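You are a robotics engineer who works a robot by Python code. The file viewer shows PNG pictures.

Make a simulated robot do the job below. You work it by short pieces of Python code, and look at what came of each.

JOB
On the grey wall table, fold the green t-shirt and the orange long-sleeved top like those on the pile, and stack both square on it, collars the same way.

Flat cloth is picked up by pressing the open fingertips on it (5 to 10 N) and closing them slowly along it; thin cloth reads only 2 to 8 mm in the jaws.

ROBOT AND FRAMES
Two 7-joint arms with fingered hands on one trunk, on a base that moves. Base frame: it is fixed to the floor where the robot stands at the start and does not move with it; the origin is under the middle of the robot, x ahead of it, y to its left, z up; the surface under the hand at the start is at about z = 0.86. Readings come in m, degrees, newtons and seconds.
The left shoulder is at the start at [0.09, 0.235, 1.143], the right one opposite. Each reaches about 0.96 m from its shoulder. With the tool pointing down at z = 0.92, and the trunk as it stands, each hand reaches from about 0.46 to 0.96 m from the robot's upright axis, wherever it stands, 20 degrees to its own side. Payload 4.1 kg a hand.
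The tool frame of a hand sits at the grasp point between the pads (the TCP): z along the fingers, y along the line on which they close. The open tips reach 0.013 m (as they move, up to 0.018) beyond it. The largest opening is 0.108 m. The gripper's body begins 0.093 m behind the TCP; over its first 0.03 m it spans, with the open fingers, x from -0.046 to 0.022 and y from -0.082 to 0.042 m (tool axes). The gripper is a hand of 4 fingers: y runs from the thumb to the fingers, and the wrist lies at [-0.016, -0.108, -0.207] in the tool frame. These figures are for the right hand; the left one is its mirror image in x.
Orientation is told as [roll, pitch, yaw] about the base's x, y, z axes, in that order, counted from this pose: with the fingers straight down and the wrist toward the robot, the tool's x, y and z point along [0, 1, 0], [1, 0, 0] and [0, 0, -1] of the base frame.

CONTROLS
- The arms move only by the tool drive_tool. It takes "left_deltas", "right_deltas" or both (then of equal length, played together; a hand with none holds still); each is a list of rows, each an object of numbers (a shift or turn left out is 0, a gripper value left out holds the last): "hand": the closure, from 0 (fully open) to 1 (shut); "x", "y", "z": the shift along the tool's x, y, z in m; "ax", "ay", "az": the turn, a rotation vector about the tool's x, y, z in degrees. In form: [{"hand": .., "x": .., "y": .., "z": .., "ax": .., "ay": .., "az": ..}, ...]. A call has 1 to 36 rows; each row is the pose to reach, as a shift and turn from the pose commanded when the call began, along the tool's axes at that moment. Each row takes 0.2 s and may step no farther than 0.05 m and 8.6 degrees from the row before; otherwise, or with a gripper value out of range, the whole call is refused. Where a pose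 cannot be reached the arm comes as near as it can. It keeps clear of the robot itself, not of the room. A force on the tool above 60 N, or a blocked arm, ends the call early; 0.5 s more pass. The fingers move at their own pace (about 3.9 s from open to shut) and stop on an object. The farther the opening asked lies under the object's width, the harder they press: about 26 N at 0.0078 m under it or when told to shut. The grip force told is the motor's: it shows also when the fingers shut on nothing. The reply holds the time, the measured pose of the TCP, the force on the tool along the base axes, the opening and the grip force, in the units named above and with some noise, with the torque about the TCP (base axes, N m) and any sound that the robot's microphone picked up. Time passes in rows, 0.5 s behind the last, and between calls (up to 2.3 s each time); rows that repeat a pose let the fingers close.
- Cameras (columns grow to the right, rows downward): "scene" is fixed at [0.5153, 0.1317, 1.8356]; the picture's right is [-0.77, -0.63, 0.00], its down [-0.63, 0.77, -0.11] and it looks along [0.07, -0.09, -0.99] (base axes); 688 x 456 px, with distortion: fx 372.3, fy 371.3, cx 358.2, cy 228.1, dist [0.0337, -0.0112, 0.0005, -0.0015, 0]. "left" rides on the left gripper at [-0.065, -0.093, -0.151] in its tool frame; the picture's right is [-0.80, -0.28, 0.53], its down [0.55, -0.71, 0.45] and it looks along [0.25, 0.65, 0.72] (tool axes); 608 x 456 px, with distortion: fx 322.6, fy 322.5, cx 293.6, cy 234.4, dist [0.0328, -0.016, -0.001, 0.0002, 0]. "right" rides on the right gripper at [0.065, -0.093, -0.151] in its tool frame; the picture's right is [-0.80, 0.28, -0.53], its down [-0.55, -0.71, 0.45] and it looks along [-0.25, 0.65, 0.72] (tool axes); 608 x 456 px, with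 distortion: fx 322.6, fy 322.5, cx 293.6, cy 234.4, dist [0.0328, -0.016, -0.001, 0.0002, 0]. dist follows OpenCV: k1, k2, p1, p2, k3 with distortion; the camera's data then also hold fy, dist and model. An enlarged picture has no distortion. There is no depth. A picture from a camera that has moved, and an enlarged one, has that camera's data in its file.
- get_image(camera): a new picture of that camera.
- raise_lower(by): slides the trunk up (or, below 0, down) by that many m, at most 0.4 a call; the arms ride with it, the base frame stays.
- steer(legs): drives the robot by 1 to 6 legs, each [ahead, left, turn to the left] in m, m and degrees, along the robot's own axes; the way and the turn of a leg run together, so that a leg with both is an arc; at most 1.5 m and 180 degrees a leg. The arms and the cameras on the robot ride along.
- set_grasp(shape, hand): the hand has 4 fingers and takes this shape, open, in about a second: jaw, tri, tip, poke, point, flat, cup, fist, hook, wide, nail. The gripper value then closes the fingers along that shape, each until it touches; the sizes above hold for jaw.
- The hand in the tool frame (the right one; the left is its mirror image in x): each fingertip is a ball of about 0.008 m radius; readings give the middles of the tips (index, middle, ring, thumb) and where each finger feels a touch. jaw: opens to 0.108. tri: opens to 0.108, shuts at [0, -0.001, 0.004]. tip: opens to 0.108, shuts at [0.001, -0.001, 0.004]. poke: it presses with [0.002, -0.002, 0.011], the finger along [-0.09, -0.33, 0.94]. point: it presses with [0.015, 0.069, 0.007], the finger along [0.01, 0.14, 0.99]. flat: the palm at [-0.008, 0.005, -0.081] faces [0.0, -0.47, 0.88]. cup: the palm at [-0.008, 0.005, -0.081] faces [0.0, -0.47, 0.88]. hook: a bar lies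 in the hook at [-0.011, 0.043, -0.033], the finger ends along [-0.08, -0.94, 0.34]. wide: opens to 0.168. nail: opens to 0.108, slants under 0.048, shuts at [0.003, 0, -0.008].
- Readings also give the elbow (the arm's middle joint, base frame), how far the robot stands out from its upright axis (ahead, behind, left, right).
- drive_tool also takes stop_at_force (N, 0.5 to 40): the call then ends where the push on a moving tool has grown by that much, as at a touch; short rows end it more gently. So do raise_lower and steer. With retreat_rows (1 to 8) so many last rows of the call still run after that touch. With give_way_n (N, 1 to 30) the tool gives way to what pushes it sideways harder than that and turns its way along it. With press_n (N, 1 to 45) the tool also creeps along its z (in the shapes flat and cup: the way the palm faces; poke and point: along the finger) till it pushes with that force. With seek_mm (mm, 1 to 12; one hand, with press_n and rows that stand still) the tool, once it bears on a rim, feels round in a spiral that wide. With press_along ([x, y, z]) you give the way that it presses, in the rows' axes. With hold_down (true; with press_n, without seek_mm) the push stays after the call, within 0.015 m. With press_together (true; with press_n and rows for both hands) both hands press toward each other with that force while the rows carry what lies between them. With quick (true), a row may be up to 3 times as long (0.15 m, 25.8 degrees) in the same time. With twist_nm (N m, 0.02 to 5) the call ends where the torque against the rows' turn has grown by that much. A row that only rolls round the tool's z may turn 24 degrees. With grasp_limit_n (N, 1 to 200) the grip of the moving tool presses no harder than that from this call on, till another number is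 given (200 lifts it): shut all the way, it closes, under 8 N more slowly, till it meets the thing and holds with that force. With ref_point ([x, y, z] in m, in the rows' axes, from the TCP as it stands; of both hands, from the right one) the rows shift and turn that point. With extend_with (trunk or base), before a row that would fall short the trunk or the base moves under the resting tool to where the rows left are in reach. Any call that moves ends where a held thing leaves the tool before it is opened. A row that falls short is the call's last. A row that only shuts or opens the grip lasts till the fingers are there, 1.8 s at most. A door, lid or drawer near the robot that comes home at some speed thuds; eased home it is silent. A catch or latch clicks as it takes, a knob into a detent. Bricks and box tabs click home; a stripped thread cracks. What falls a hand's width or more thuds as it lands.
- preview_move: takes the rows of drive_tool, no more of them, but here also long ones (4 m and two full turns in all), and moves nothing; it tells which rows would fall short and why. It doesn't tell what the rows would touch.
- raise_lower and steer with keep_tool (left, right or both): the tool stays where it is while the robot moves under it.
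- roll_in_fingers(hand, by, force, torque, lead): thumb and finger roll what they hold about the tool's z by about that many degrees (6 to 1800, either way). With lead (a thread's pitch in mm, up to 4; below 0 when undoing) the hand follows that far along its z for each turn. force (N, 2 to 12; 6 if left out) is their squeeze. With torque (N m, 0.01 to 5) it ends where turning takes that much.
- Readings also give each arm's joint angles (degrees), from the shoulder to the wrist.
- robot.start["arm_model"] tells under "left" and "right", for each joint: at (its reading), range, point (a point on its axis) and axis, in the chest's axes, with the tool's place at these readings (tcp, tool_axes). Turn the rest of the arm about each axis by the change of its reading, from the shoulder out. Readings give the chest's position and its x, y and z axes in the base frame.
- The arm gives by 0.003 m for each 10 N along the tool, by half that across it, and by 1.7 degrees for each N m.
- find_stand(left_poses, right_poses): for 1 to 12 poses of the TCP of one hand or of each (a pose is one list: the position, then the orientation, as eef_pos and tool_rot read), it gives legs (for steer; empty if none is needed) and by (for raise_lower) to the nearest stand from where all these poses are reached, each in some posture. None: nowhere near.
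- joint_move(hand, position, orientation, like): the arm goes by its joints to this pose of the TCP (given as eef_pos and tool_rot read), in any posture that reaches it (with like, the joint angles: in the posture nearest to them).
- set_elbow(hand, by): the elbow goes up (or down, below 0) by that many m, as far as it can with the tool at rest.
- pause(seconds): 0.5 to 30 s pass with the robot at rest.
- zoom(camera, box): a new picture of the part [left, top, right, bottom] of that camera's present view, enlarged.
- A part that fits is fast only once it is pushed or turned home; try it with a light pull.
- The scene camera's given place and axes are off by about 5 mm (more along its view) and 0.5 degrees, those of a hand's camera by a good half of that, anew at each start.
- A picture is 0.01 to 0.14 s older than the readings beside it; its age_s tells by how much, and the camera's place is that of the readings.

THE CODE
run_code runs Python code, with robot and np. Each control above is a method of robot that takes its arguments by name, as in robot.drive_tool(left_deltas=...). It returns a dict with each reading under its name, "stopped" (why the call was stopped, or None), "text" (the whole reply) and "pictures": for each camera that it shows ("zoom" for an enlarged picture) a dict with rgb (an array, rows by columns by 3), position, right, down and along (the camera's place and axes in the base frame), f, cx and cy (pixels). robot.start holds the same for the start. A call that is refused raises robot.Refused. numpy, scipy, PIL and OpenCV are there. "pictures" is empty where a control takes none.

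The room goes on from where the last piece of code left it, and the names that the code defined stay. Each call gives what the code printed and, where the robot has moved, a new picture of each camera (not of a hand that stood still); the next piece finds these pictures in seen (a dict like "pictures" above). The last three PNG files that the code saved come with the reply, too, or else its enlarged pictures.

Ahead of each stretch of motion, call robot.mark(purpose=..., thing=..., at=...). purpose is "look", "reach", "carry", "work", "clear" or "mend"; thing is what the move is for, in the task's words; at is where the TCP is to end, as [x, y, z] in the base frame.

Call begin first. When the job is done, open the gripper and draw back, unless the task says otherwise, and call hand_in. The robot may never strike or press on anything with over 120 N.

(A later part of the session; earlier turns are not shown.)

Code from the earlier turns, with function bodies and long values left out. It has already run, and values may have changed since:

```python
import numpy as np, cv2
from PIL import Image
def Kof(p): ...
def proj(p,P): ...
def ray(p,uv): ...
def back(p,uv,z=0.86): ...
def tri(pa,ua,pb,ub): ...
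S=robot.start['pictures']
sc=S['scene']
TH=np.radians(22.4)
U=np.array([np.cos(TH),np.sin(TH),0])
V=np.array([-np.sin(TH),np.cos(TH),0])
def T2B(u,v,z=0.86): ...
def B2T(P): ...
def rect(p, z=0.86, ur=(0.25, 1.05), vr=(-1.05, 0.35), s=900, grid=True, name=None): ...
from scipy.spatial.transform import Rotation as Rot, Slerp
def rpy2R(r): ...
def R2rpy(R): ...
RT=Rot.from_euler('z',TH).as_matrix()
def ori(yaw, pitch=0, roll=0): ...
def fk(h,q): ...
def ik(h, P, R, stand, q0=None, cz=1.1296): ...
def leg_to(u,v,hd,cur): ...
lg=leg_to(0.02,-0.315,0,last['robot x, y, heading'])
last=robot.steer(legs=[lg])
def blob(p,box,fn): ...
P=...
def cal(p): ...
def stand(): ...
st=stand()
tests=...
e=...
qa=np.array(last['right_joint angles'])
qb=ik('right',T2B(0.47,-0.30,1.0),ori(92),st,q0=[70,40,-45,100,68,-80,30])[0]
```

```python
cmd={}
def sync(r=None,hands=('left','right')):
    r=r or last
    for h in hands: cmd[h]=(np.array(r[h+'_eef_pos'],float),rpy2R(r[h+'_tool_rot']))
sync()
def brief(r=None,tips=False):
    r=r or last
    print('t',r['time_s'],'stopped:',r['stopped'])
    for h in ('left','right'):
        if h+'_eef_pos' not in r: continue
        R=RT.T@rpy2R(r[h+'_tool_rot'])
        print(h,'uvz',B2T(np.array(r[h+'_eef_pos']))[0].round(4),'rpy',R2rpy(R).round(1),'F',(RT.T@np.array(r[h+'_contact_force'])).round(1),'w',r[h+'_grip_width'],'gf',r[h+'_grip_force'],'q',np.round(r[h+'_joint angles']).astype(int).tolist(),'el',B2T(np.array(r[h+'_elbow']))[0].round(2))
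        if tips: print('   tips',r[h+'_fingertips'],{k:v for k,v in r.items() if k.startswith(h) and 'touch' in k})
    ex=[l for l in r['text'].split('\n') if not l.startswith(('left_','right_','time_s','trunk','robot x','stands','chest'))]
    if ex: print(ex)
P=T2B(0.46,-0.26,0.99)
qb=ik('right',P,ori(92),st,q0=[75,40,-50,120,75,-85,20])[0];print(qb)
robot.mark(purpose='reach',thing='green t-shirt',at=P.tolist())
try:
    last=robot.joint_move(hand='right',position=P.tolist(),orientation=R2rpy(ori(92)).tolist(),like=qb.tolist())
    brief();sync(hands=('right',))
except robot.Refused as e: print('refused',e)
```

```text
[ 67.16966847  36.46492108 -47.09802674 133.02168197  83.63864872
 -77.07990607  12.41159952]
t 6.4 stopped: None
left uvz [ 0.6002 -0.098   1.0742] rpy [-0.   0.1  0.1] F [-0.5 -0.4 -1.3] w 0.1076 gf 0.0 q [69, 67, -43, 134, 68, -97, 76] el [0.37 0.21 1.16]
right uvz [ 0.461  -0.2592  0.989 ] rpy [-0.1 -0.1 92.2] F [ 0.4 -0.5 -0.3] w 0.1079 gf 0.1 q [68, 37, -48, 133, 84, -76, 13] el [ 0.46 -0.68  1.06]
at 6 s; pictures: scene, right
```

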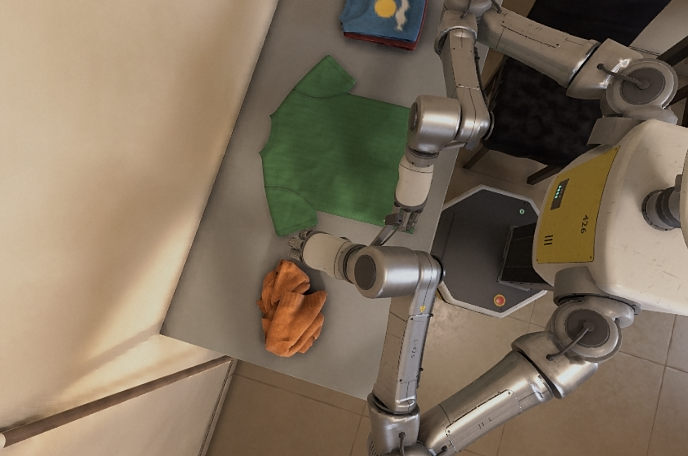

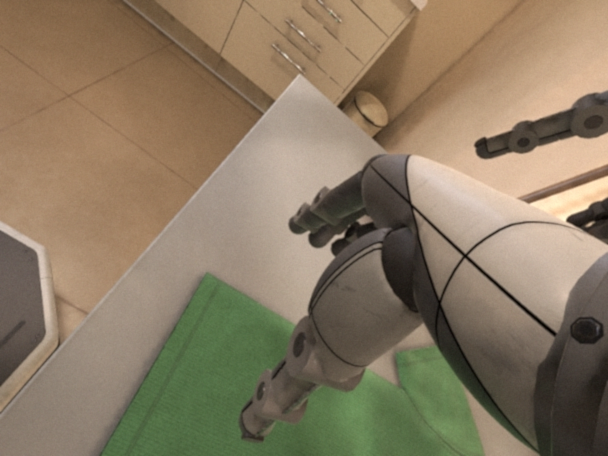

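```python
grip={'left':0.0,'right':0.0}
def W(u,v,z,yaw,pitch=0,roll=0,g=None): return (T2B(u,v,z),ori(yaw,pitch,roll),g)
def row(h,P,R,g):
    P0,Rc=cmd[h];d=Rc.T@(P-P0);a=Rot.from_matrix(Rc.T@R).as_rotvec(degrees=True)
    r=dict(x=float(d[0]),y=float(d[1]),z=float(d[2]),ax=float(a[0]),ay=float(a[1]),az=float(a[2]))
    if g is not None: r['hand']=float(np.clip(g,0,1))
    return r
def expand(paths,step=0.04,astep=7.5,ns=None):
    hs=list(paths);K=len(paths[hs[0]]);out={h:[] for h in hs};prev={h:(cmd[h][0],cmd[h][1],grip[h]) for h in hs}
    for k in range(K):
        n=1
        for h in hs:
            P,R,g=paths[h][k]
            n=max(n,int(np.ceil(np.linalg.norm(P-prev[h][0])/step-1e-6)),int(np.ceil(Rot.from_matrix(prev[h][1].T@R).magnitude()*57.3/astep-1e-6)))
        if ns is not None and ns[k]: n=max(n,ns[k])
        for h in hs:
            P,R,g=paths[h][k];Pa,Ra,ga=prev[h];rv=Rot.from_matrix(Ra.T@R).as_rotvec()
            for i in range(1,n+1):
                t=i/n;out[h].append((Pa+(P-Pa)*t,Ra@Rot.from_rotvec(rv*t).as_matrix(),None if g is None else ga+(g-ga)*t))
            prev[h]=(P,R,ga if g is None else g)
    return out
def play(out,preview=False,show=True,**kw):
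    global last
    N=len(next(iter(out.values())))
    if preview:
        idx=np.unique(np.linspace(0,N-1,min(N,36)).round().astype(int))
        r=robot.preview_move(**{h+'_deltas':[row(h,*out[h][i]) for i in idx] for h in out});print(N,'rows;',r['text']);return r
    for a in range(0,N,36):
        last=robot.drive_tool(**{h+'_deltas':[row(h,*w) for w in out[h][a:a+36]] for h in out},**kw)
        for h in out:
            w=out[h][a:a+36][-1];cmd[h]=(w[0],w[1])
            gs=[w[2] for w in out[h][a:a+36] if w[2] is not None]
            if gs: grip[h]=gs[-1]
        if last['stopped'] or 'press_n' in kw or 'stop_at_force' in kw:
            sync(hands=tuple(out))
            if last['stopped']: break
    if show: brief(tips=(show=='tips'))
    return last
def go(L=None,R=None,step=0.04,astep=7.5,ns=None,**kw):
    paths={}
    if L: paths['left']=L
    if R: paths['right']=R
    return play(expand(paths,step,astep,ns),**kw)
L=[W(0.70,-0.12,0.99,-35,g=0.68),W(0.741,-0.1465,0.895,-56,g=0.68)]
R=[W(0.455,-0.245,0.95,92,g=0.68),W(0.448,-0.231,0.895,92,g=0.68)]
go(L,R,preview=True)
robot.mark(purpose='reach',thing='green t-shirt',at=L[-1][0].tolist())
go(L,R,step=0.03,astep=6,ns=[7,6],show='tips');
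```

```text
8 rows; every row is in reach
left fingertips at the last pose, as now bent (base frame): [[0.787, 0.105, 0.892], [0.798, 0.12, 0.892], [0.808, 0.135, 0.896], [0.694, 0.186, 0.894]]
right fingertips at the last pose, as now bent (base frame): [[0.468, 0.008, 0.892], [0.485, 0.017, 0.892], [0.502, 0.024, 0.896], [0.533, -0.097, 0.894]]
t 10.1 stopped: None
left uvz [ 0.7415 -0.1471  0.8943] rpy [  0.    0.2 -56.2] F [-2.4 -2.1 -0.5] w 0.0328 gf 0.1 q [60, 50, -49, 96, 80, -64, -5] el [0.41 0.15 1.05]
   tips [[-0.0086, 0.0249, 0.0051], [0.0102, 0.0257, 0.0036], [0.0272, 0.0263, -0.0001], [0.0016, -0.0261, 0.003]] {}
right uvz [ 0.4472 -0.2321  0.8954] rpy [ 0.1  0.1 91.9] F [ 0.9 -1.2  0.9] w 0.0354 gf 0.1 q [60, 32, -58, 132, 68, -73, 13] el [ 0.45 -0.67  1.  ]
   tips [[0.0072, 0.0247, 0.0048], [-0.0101, 0.0252, 0.0041], [-0.0268, 0.0253, 0.0004], [-0.0023, -0.0257, 0.003]] {}
["left joints allow a turn about the tool's z of: [90.0, -180.0]", "right joints allow a turn about the tool's z of: [130.0, -200.0]"]
at 10 s; pictures: scene, right, left
```

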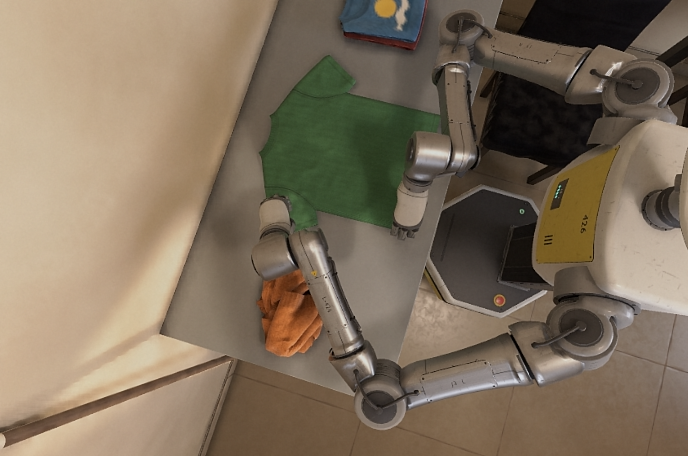

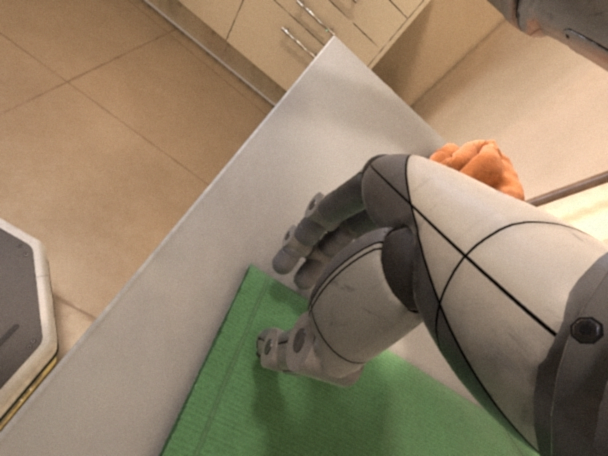

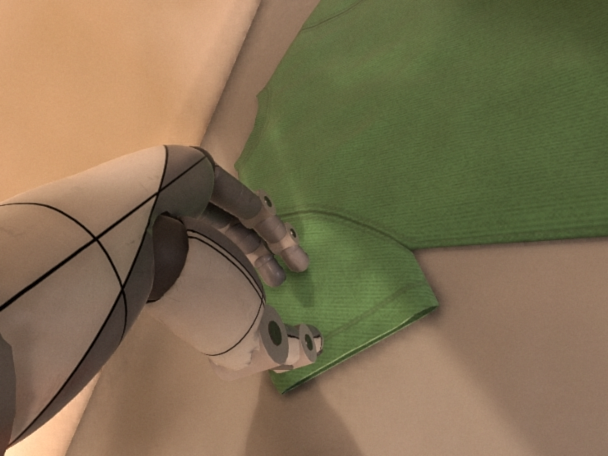

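```python
def tipsB(h,r=None):
    r=r or last
    return np.array(r[h+'_eef_pos'])+np.array(r[h+'_fingertips'])@rpy2R(r[h+'_tool_rot']).T
def overlay(p,pts,name,k=2,col=(255,0,0)):
    im=cv2.resize(np.ascontiguousarray(p['rgb']),None,fx=k,fy=k,interpolation=cv2.INTER_CUBIC)
    for q in proj(p,pts): cv2.circle(im,(int((q[0]+.5)*k),int((q[1]+.5)*k)),3,col,-1)
    Image.fromarray(im).save(name)
for h in ('left','right'):
    t=tipsB(h);t2=t.copy();t2[:,2]=0.862
    overlay(seen[h],np.r_[t,t2],h+'.png');print(B2T(t).round(3))
print(B2T(back(seen['left'],[[284,394],[439,306],[416,249]],0.862)).round(4))
print(B2T(back(seen['right'],[[250,266],[310,299],[163,450]],0.862)).round(4))
for cz in (1.13,1.23):
  for h,p,y,pi in [('right',(0.45,-0.30,0.93),92,10),('right',(0.45,-0.34,0.885),92,25),('left',(0.74,-0.40,0.885),-110,-20),('left',(0.86,-0.29,0.88),-20,0),('left',(0.78,-0.86,1.0),-90,0),('left',(0.58,-0.86,1.0),-90,0)]:
    q,e,er,el=ik(h,T2B(*p),ori(y,pi),st,q0=last[h+'_joint angles'],cz=cz);print(cz,h,p,q.round(0),round(e,4),el.round(2))
```

```text
[[ 0.748 -0.173  0.889]
 [ 0.764 -0.163  0.891]
 [ 0.779 -0.154  0.894]
 [ 0.728 -0.124  0.891]]
[[ 0.439 -0.208  0.891]
 [ 0.456 -0.207  0.891]
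 [ 0.473 -0.206  0.895]
 [ 0.45  -0.258  0.892]]
[[ 0.7599 -0.0967  0.862 ]
 [ 0.6729 -0.1573  0.862 ]
 [ 0.6865 -0.1915  0.862 ]]
[[ 0.4241 -0.2076  0.862 ]
 [ 0.4751 -0.2024  0.862 ]
 [ 0.4286 -0.3168  0.862 ]]
1.13 right (0.45, -0.3, 0.93) [ 52.  45. -47. 139.  78. -65.   3.] 0.0 [ 0.4  -0.76  0.99]
1.13 right (0.45, -0.34, 0.885) [ 32.  51. -39. 138.  85. -51. -19.] 0.0 [ 0.31 -0.81  0.94]
1.13 left (0.74, -0.4, 0.885) [ 86.   5. -57.  43.  87. -87. -58.] 0.0 [ 0.49 -0.18  1.11]
1.13 left (0.86, -0.29, 0.88) [ 72.  22. -59.  64.  51. -63.  36.] 0.0 [ 0.49 -0.04  1.05]
1.13 left (0.78, -0.86, 1.0) [104. -20. -71.  25.  97. -29. -23.] 0.1272 [ 0.39 -0.35  1.16]
1.13 left (0.58, -0.86, 1.0) [113. -20. -78.  38. 108. -37. -10.] 0.0548 [ 0.38 -0.36  1.2 ]
1.23 right (0.45, -0.3, 0.93) [ 43.  44. -56. 135.  67. -58.  -4.] 0.0 [ 0.37 -0.76  1.05]
1.23 right (0.45, -0.34, 0.885) [ 27.  49. -48. 131.  82. -45. -32.] 0.0 [ 0.28 -0.81  1.01]
1.23 left (0.74, -0.4, 0.885) [ 81.  -3. -60.  29.  85. -79. -68.] 0.0 [ 0.47 -0.21  1.17]
1.23 left (0.86, -0.29, 0.88) [ 67.  18. -62.  56.  47. -53.  35.] 0.0 [ 0.47 -0.06  1.11]
1.23 left (0.78, -0.86, 1.0) [ 97. -20. -81.  29.  96. -23. -19.] 0.1376 [ 0.4  -0.33  1.22]
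1.23 left (0.58, -0.86, 1.0) [103. -20. -86.  44.  99. -28.  -3.] 0.0643 [ 0.4  -0.34  1.25]
at 10 s; pictures: left.png, right.png
```

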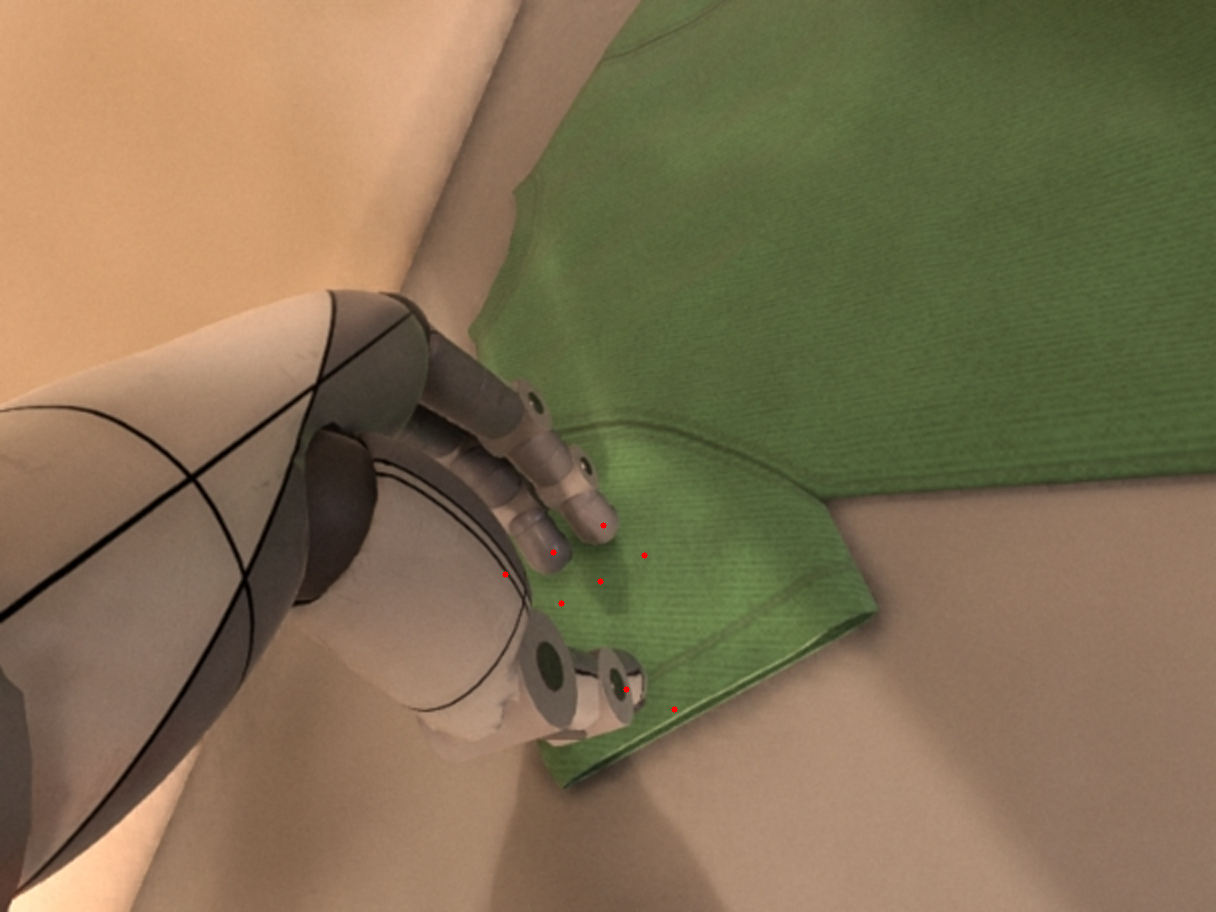

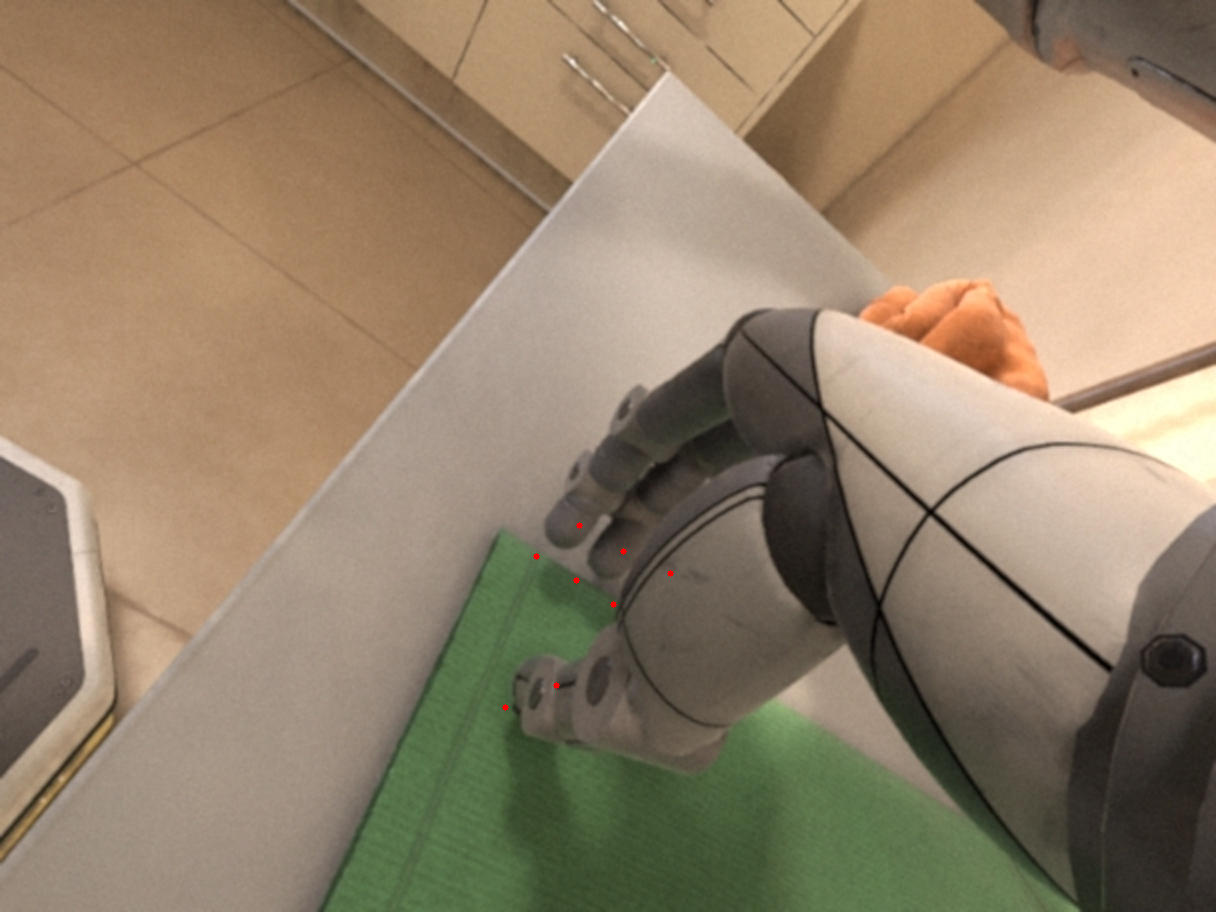

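```python
robot.mark(purpose='reach',thing='green t-shirt',at=T2B(0.743,-0.149,0.875).tolist())
last=robot.raise_lower(by=0.07,keep_tool='both');brief();sync()
go([W(0.743,-0.149,0.879,-56)],[W(0.448,-0.236,0.879,92)],step=0.008,show=False)
def press(hands,n=6,rows=5,show='tips'):
    return play({h:[(cmd[h][0],cmd[h][1],None)]*rows for h in hands},press_n=n,show=show)
press(('left','right'),6,6)
print(last['text'])
```

```text
t 11.8 stopped: None
left uvz [ 0.7418 -0.1471  0.8936] rpy [  0.    0.2 -56.2] F [-0.8 -0.3 -0.4] w 0.0328 gf 0.0 q [56, 48, -52, 93, 76, -58, -7] el [0.41 0.14 1.09]
right uvz [ 0.4474 -0.2316  0.8952] rpy [ 0.2  0.1 91.9] F [ 0.2 -1.3  0.2] w 0.0354 gf 0.0 q [53, 30, -64, 129, 60, -70, 8] el [ 0.42 -0.67  1.02]
t 14.6 stopped: None
left uvz [ 0.7426 -0.1495  0.8738] rpy [ -0.1  -0.2 -55.7] F [-1.3 -0.   5.6] w 0.0355 gf 0.1 q [54, 46, -52, 92, 75, -57, -8] el [0.4  0.14 1.08]
   tips [[-0.0076, 0.0256, 0.0043], [0.0101, 0.0241, 0.0039], [0.0272, 0.0263, -0.0001], [0.0016, -0.0261, 0.003]] {}
right uvz [ 0.4479 -0.2362  0.8742] rpy [ 0.   0.  91.9] F [-0.2 -1.2  6.1] w 0.0348 gf 0.1 q [51, 31, -65, 128, 58, -68, 6] el [ 0.42 -0.68  1.01]
   tips [[0.008, 0.0238, 0.0053], [-0.0101, 0.0252, 0.0041], [-0.0268, 0.0253, 0.0004], [-0.0023, -0.0257, 0.003]] {}
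["left joints allow a turn about the tool's z of: [80.0, -120.0]", "right joints allow a turn about the tool's z of: [80.0, -200.0]"]
time_s: 14.6
left_eef_pos: [0.7435, 0.1448, 0.8738]
left_tool_rot: [-0.1, -0.2, -33.3]
left_contact_force: [-1.2, -0.5, 5.6]
left_mean force: [-0.06, -0.5, 2.38]
left_wrist_torque: [0.21, -0.1, 0.05]
left_grip_width: 0.0355
left_grip_force: 0.1
left_shape: jaw
left_fingertips: [[-0.0076, 0.0256, 0.0043], [0.0101, 0.0241, 0.0039], [0.0272, 0.0263, -0.0001], [0.0016, -0.0261, 0.003]]
left_joint angles: [54.4, 46.4, -52.4, 91.5, 74.8, -56.6, -7.8]
left_elbow: [0.321, 0.281, 1.078]
right_eef_pos: [0.5041, -0.0477, 0.8742]
right_tool_rot: [0.0, 0.0, 114.3]
right_contact_force: [0.3, -1.2, 6.1]
right_mean force: [0.3, -0.98, 3.36]
right_wrist_torque: [-0.13, -0.08, -0.07]
right_grip_width: 0.0348
right_grip_force: 0.1
right_shape: jaw
right_fingertips: [[0.008, 0.0238, 0.0053], [-0.0101, 0.0252, 0.0041], [-0.0268, 0.0253, 0.0004], [-0.0023, -0.0257, 0.003]]
right_joint angles: [51.2, 30.9, -65.1, 128.1, 58.4, -68.0, 6.0]
right_elbow: [0.641, -0.466, 1.008]
left joints allow a turn about the tool's z of: [80.0, -120.0]
right joints allow a turn about the tool's z of: [80.0, -200.0]
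trunk travel left (down, up): [-0.707, 0.233]
robot x, y, heading: [0.1416, -0.2783, 22.5]
stands out: [0.78, 0.29, 0.53, 0.43]
chest position: [0.1446, -0.2773, 1.1984]
chest axes: [[0.9239, 0.3825, -0.0032], [-0.3825, 0.9239, -0.0005], [0.0028, 0.0017, 1.0]]
at 15 s; pictures: scene, right, left
```

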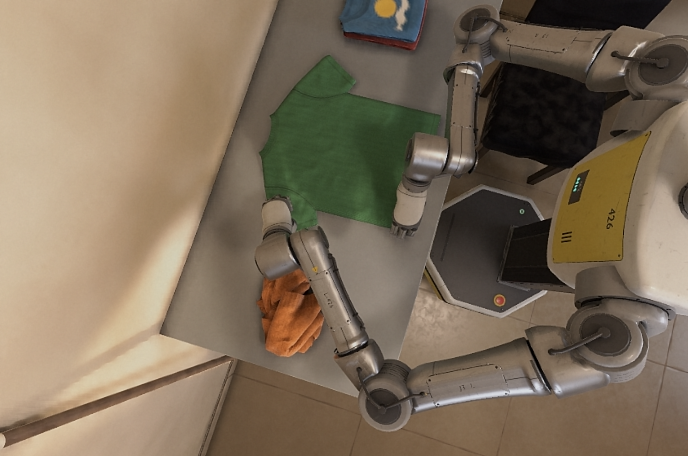

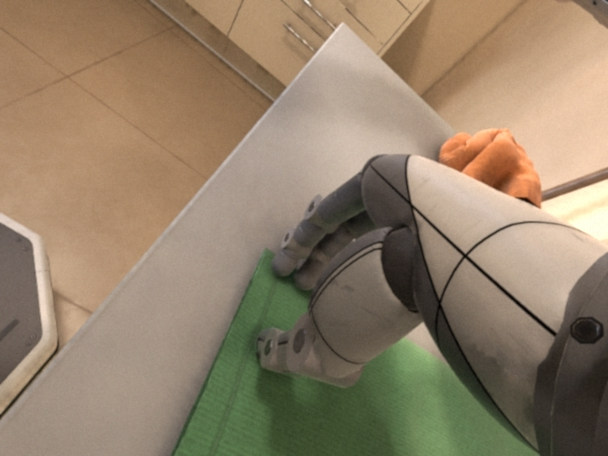

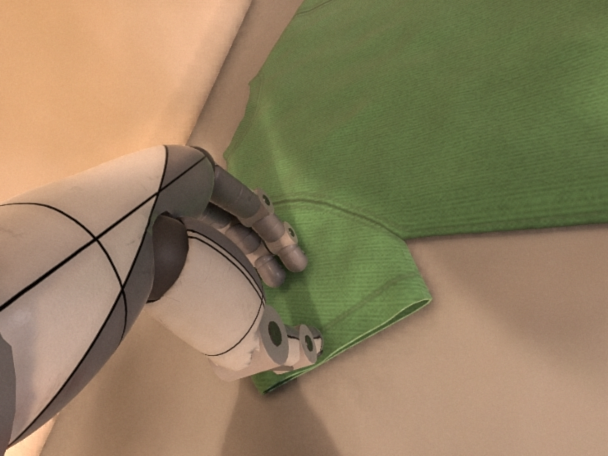

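```python
def pinch(shifts,n=7,rows=10,tail=3,pitch=0,show='tips',g1=1.0):
    out={}
    for h,s in shifts.items():
        P,R=cmd[h];g0=grip[h];R2=R@Rot.from_euler('x',-pitch,degrees=True).as_matrix()
        y=R[:,1].copy();y[2]=0;y/=np.linalg.norm(y)
        o=[(P,R2,None)] if pitch else []
        o+=[(P+y*s*(i/rows),R2,g0+(g1-g0)*i/rows) for i in range(1,rows+1)]
        o+=[o[-1]]*tail;out[h]=o
    return play(out,press_n=n,show=show)
# check sign: pitch>0 must lower the thumb
print((ori(0)@Rot.from_euler('x',-2,degrees=True).as_matrix()-ori(0,2)).round(4))
robot.mark(purpose='reach',thing='green t-shirt',at=(cmd['left'][0]+cmd['left'][1][:,1]*0.015).tolist())
pinch({'left':0.015,'right':-0.015},pitch=2)
robot.zoom(camera='left',box=[200,180,460,400]);robot.zoom(camera='right',box=[180,200,420,400]);
```

```text
[[0. 0. 0.]
 [0. 0. 0.]
 [0. 0. 0.]]
t 17.9 stopped: None
left uvz [ 0.7516 -0.1616  0.8729] rpy [  0.1  -2.2 -55.7] F [-2.1  1.8  8.3] w 0.0033 gf 26.1 q [54, 45, -52, 90, 74, -55, -8] el [0.41 0.13 1.07]
   tips [[-0.0092, 0.008, 0.0038], [0.0094, 0.0071, 0.0031], [0.027, 0.0047, 0.0003], [-0.0018, -0.0042, -0.0003]] {}
right uvz [ 0.4484 -0.251   0.8734] rpy [ 0.  -2.3 91.8] F [2.8 1.1 8.8] w 0.0058 gf 25.9 q [49, 34, -64, 130, 59, -65, 4] el [ 0.4 -0.7  1. ]
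   tips [[0.0099, 0.0113, 0.0031], [-0.0106, 0.0094, 0.0031], [-0.0272, 0.0068, 0.0007], [0.003, -0.0018, 0.0006]] {}
["left joints allow a turn about the tool's z of: [70.0, -190.0]", "right joints allow a turn about the tool's z of: [80.0, -210.0]"]
at 18 s; pictures: scene, right, left, 020_zoom.png, 021_zoom.png
```

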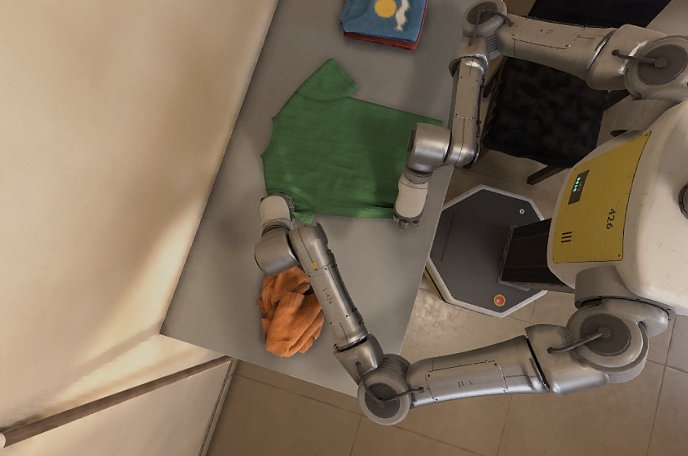

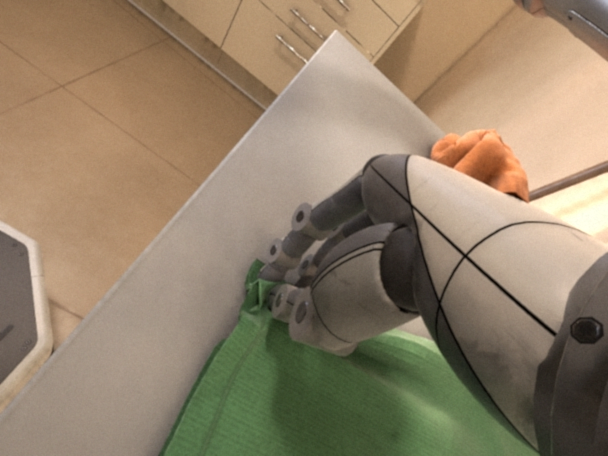

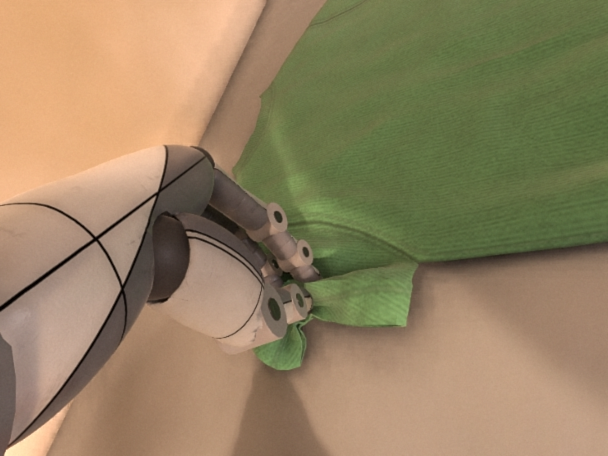

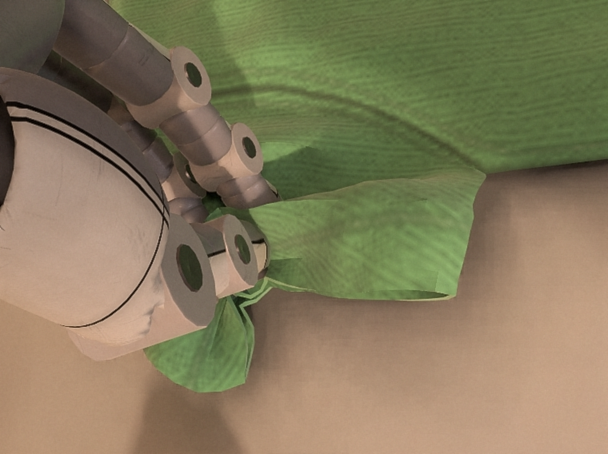

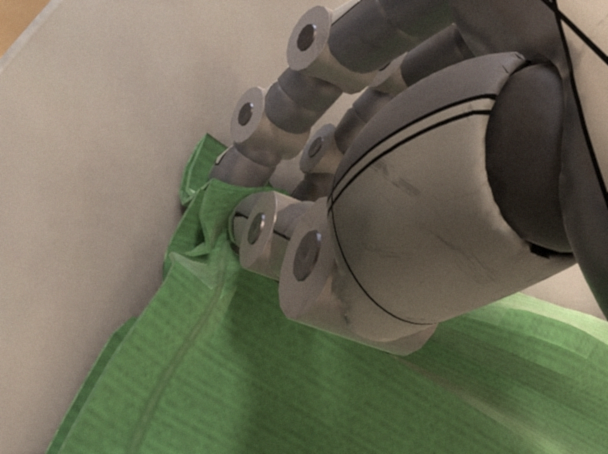

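```python
def top(name='a.png',ur=(0.35,1.0),vr=(-0.8,0.05),s=1300,z=0.862,box=None):
    if box is None:
        q=proj(cal(seen['scene']),[T2B(u,v,z) for u in ur for v in vr])
        box=[int(max(0,q[:,0].min())),int(max(0,q[:,1].min())),int(min(688,q[:,0].max()+1)),int(min(456,q[:,1].max()+1))]
    p=robot.zoom(camera='scene',box=box)['pictures']['zoom']
    rect(cal(p),z=z,ur=ur,vr=vr,s=s,name=name);return p
top();
```

```text
at 19 s; pictures: a.png
```

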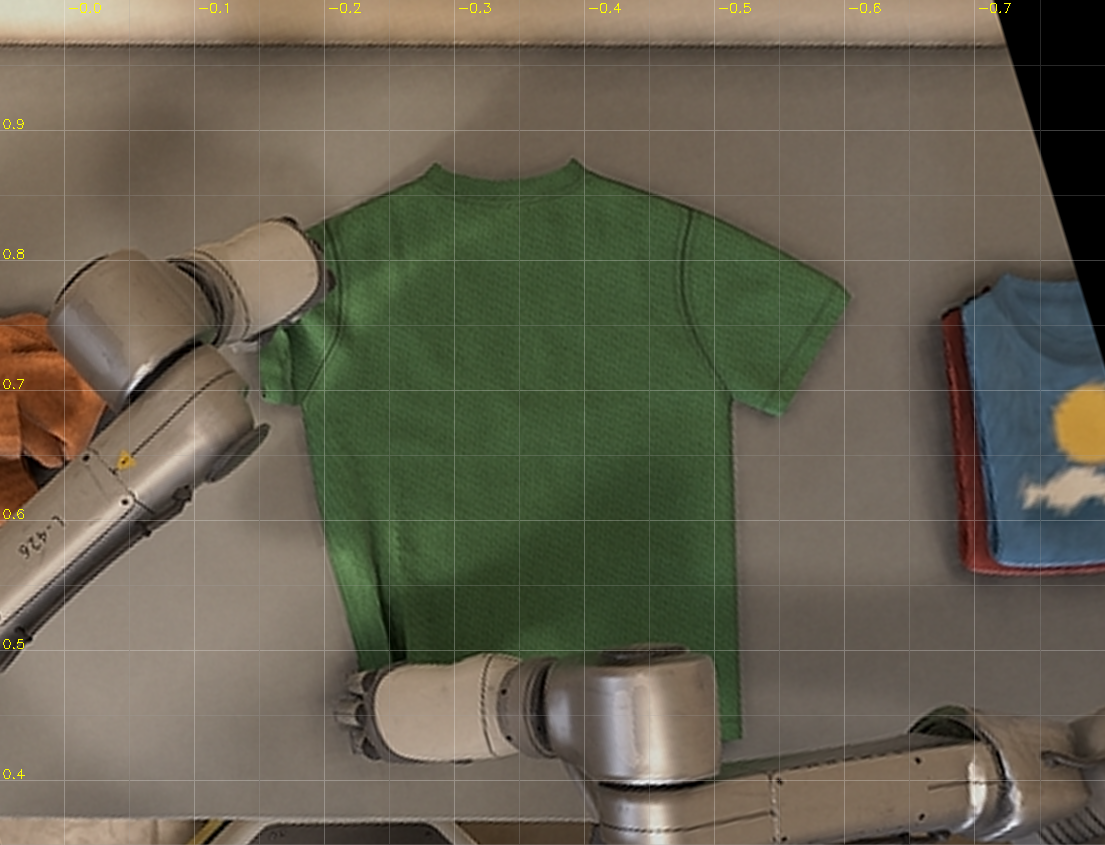

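```python
robot.mark(purpose='work',thing='green t-shirt',at=T2B(0.757,-0.352,0.888).tolist())
L=[];R=[]
for th in np.linspace(0,np.pi,13)[1:]:
    f=th/np.pi;c=(1-np.cos(th))/2;s_=np.sin(th)
    L.append(W(0.7516+0.006*c,-0.1616-0.190*c,0.874+0.082*s_+0.013*c,-56-62*f,2-27*f))
    R.append(W(0.4484+0.002*c,-0.251-0.050*c,0.874+0.024*s_+0.014*c,92,2+33*f))
go(L,R,preview=True)
last=robot.set_elbow(hand='right',by=0.09);brief()
go(L,R,show='tips')
top();
```

```text
12 rows; every row is in reach
left fingertips at the last pose, as now bent (base frame): [[0.828, -0.043, 0.876], [0.842, -0.043, 0.877], [0.859, -0.043, 0.882], [0.831, -0.033, 0.884]]
right fingertips at the last pose, as now bent (base frame): [[0.518, -0.1, 0.888], [0.536, -0.095, 0.887], [0.553, -0.091, 0.887], [0.528, -0.109, 0.884]]
t 19.8 stopped: None
left uvz [ 0.7511 -0.1618  0.8735] rpy [  0.1  -2.3 -55.8] F [-3.6  1.7  9.1] w 0.0012 gf 26.0 q [54, 45, -52, 90, 74, -55, -9] el [0.41 0.13 1.07]
right uvz [ 0.448  -0.2515  0.8738] rpy [ 0.  -2.2 91.9] F [ 0.5 -1.   8.2] w 0.004 gf 26.5 q [63, 40, -80, 130, 58, -49, 13] el [ 0.44 -0.71  1.1 ]
t 23.6 stopped: None
left uvz [ 0.7584 -0.3537  0.8824] rpy [  -0.2   25.2 -118. ] F [-0.2  0.7  0.5] w 0.0 gf 25.7 q [82, 5, -65, 40, 87, -84, -71] el [ 0.48 -0.17  1.15]
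   tips [[-0.0121, 0.0066, 0.0038], [0.01, 0.0072, 0.003], [0.0266, 0.0011, 0.0006], [-0.0021, -0.0031, 0.0006]] {}
right uvz [ 0.4497 -0.3016  0.8845] rpy [  0.2 -34.4  92. ] F [ 2.8 -2.4  0.4] w 0.0004 gf 26.3 q [48, 57, -73, 131, 91, -15, -32] el [ 0.35 -0.82  1.08]
   tips [[0.0118, 0.009, 0.0048], [-0.0112, 0.0081, 0.0032], [-0.0267, 0.004, 0.0015], [0.0031, 0.001, -0.0002]] {}
["left joints allow a turn about the tool's z of: [0.0, -140.0]", "right joints allow a turn about the tool's z of: [0.0, 0.0]"]
at 24 s; pictures: scene, right, left, a.png
```

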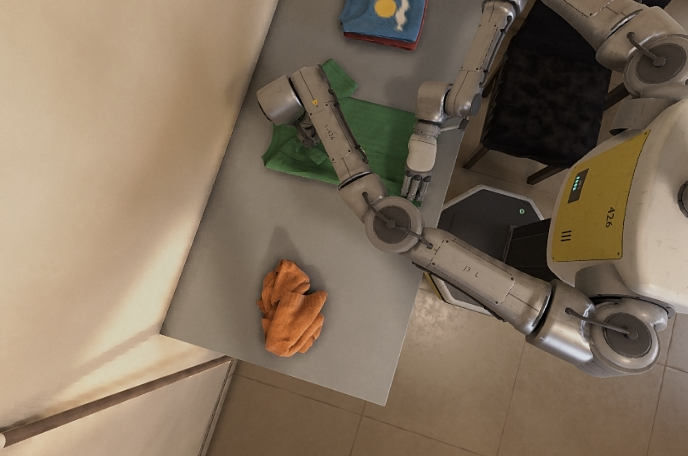

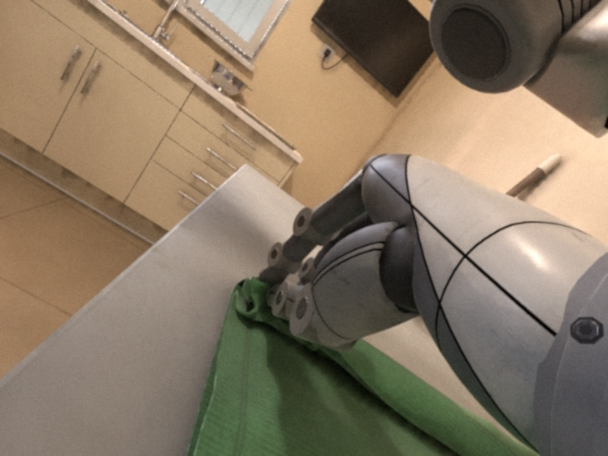

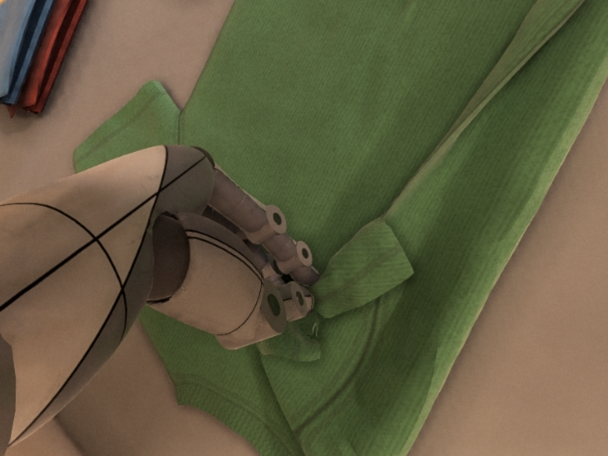

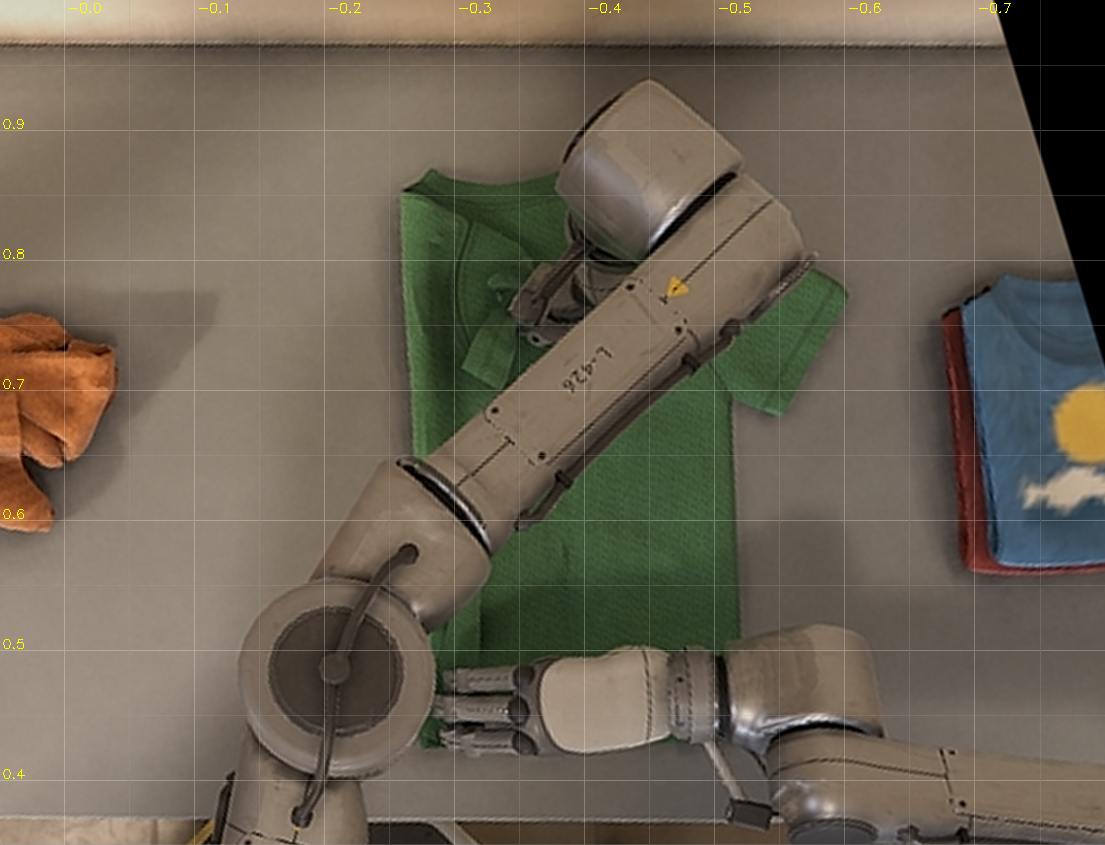

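```python
sync()
robot.mark(purpose='clear',thing='green t-shirt',at=T2B(0.72,-0.40,0.98).tolist())
L=[W(0.758,-0.340,0.890,-116,-22,g=1.0),W(0.752,-0.350,0.897,-112,-18,g=0.72),W(0.748,-0.385,0.905,-105,-10,g=0.6),W(0.72,-0.40,0.98,-80,0,g=0.6)]
R=[W(0.450,-0.290,0.886,92,33,g=1.0),W(0.450,-0.300,0.893,92,28,g=0.72),W(0.450,-0.335,0.897,92,20,g=0.6),W(0.47,-0.42,0.98,75,5,g=0.6)]
go(L,R,ns=[2,6,4,4],show='tips')
top();
```

```text
t 28.5 stopped: None
left uvz [ 0.7175 -0.3969  0.9809] rpy [ -0.3  -0.5 -80.2] F [ 0.3 -2.8 -4.3] w 0.0425 gf 0.1 q [74, 24, -55, 81, 84, -66, -16] el [ 0.49 -0.03  1.14]
   tips [[-0.008, 0.0288, 0.0044], [0.0089, 0.0284, 0.0039], [0.0266, 0.0298, -0.0001], [0.002, -0.0295, 0.0035]] {}
right uvz [ 0.4698 -0.419   0.98  ] rpy [ 0.  -5.5 75. ] F [-0.4 -1.1 -0.8] w 0.0413 gf 0.0 q [26, 26, -11, 144, 70, -105, -2] el [ 0.3  -0.7   0.91]
   tips [[0.0088, 0.0291, 0.0033], [-0.0102, 0.03, 0.0039], [-0.0272, 0.0301, 0.001], [-0.0021, -0.0291, 0.0038]] {}
["left joints allow a turn about the tool's z of: [50.0, -170.0]", "right joints allow a turn about the tool's z of: [0.0, -210.0]"]
at 28 s; pictures: scene, right, left, a.png
```

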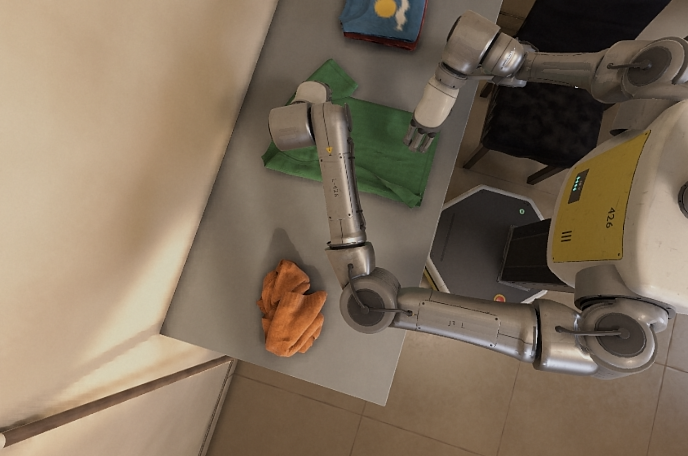

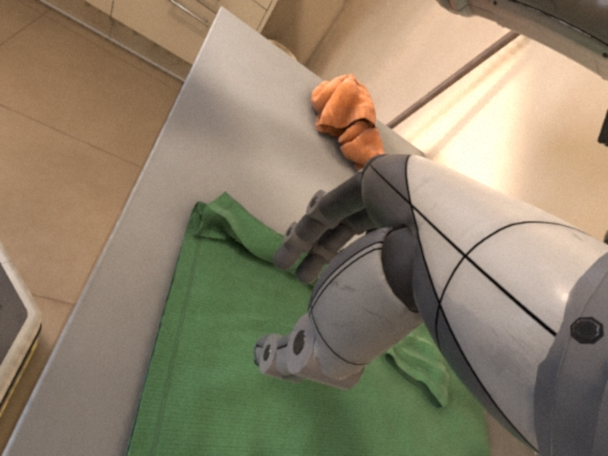

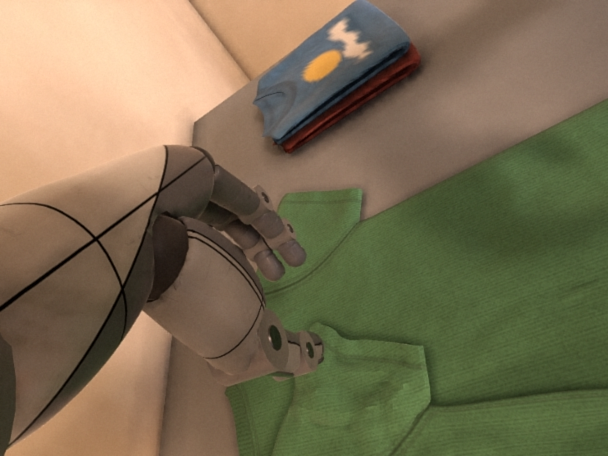

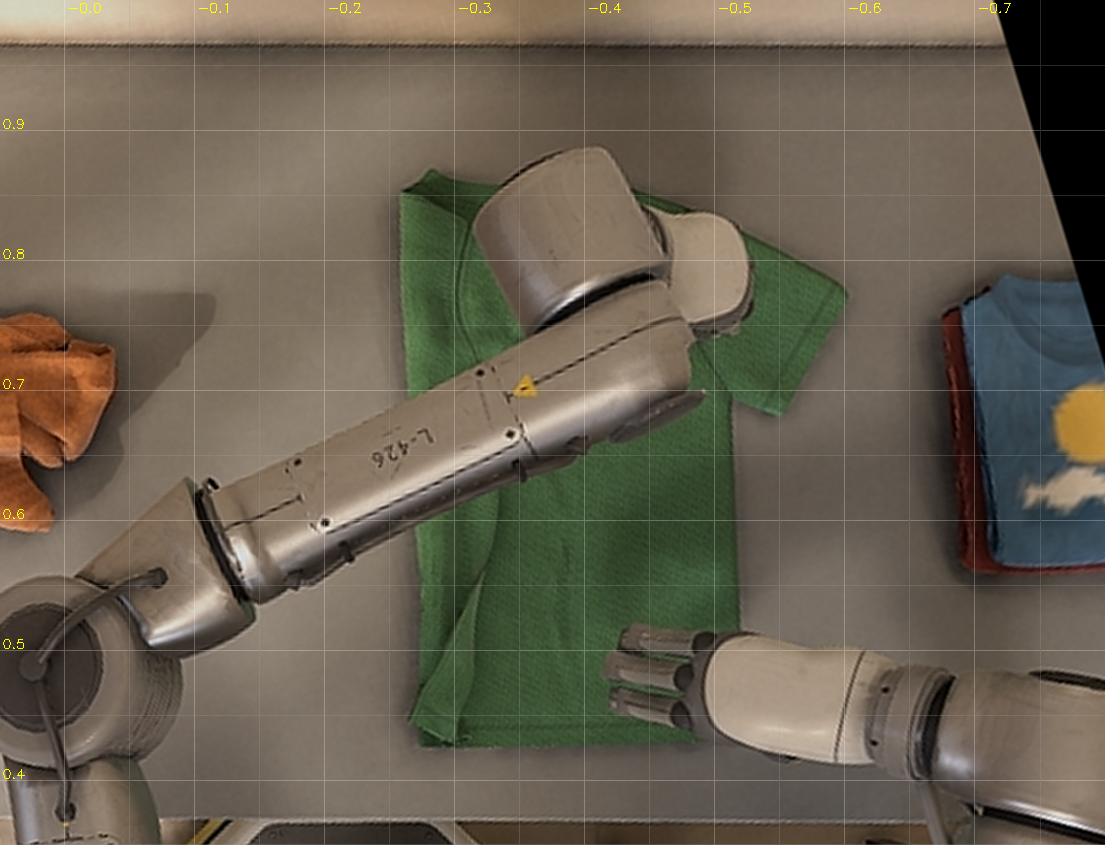

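```python
S2=dict(seen)
zp=robot.zoom(camera='left',box=[230,0,440,160])['pictures']['zoom']
zc=robot.zoom(camera='right',box=[160,170,320,290])['pictures']['zoom']
robot.zoom(camera='scene',box=[350,160,440,220]);
```

```text
at 28 s; pictures: 032_zoom.png, 033_zoom.png, 034_zoom.png
```

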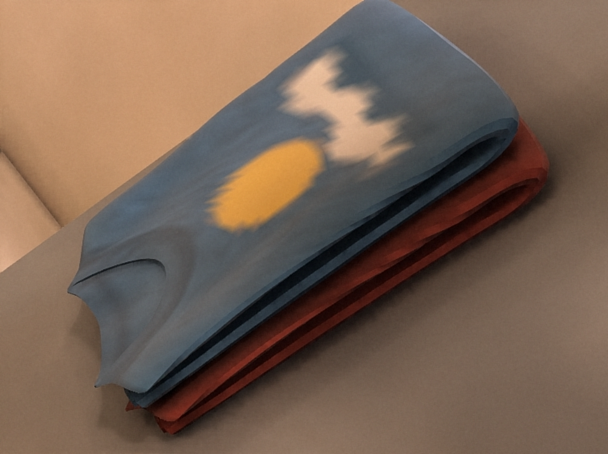

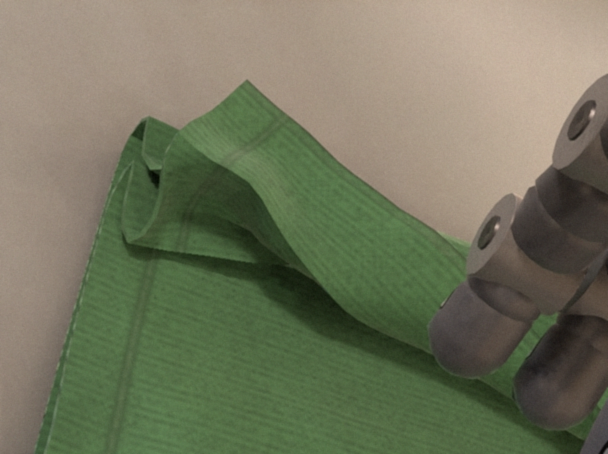

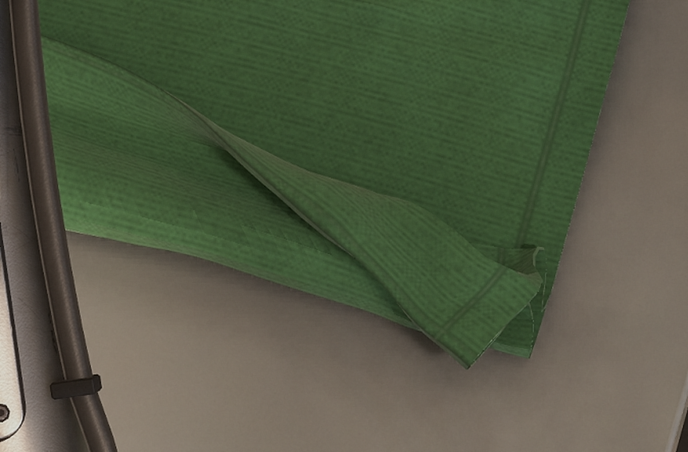

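```python
zs=robot.zoom(camera='scene',box=[350,160,440,220])['pictures']['zoom']
for a,b in (([247,80],[470,368]),([126,240],[540,247]),([147,117],[531,357])):
    P,e=tri(zc,a,cal(zs),b);print(B2T(P).round(4),e)
zs2=robot.zoom(camera='scene',box=[300,0,460,106])['pictures']['zoom']
for a,b in (([95,386],[167,76]),([142,394],[188,132]),([172,435],[190,157]),([516,128],[490,180]),([546,185],[487,213]),([267,185],[367,30])):
    P,e=tri(zp,a,cal(zs2),b);print('pile',B2T(P).round(4),e)
robot.mark(purpose='reach',thing='green t-shirt',at=T2B(0.72,-0.55,0.92).tolist())
last=robot.set_elbow(hand='right',by=0.2);brief()
```

```text
[[ 0.4465 -0.259   0.882 ]] 0.002557931130655886
[[ 0.4315 -0.3114  0.8624]] 0.0004506539948830228
[[ 0.4259 -0.2722  0.8663]] 0.00298283028634848
pile [[ 0.7781 -0.7004  0.8949]] 0.002232727959989279
pile [[ 0.7522 -0.6648  0.9004]] 0.003908043504916967
pile [[ 0.7538 -0.6673  0.8712]] 0.0020067742262590295
pile [[ 0.5666 -0.6956  0.8904]] 0.001988279757405697
pile [[ 0.5631 -0.6924  0.8616]] 0.0016480336288036254
pile [[ 0.6671 -0.767   0.8944]] 0.0013027857857013454
t 29.2 stopped: None
left uvz [ 0.7176 -0.3973  0.9809] rpy [ -0.3  -0.5 -80.2] F [ 0.9 -1.7 -2.8] w 0.0425 gf 0.1 q [74, 24, -55, 81, 84, -66, -16] el [ 0.49 -0.03  1.14]
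right uvz [ 0.4696 -0.4194  0.9801] rpy [ 0.  -5.4 75.1] F [ 0.1 -0.7 -0.9] w 0.0413 gf 0.2 q [27, 31, -14, 144, 71, -100, 0] el [ 0.3  -0.72  0.92]
['right hand out of reach, approached as far as the arm can: row 1']
at 29 s; pictures: scene, 035_zoom.png, 036_zoom.png
```

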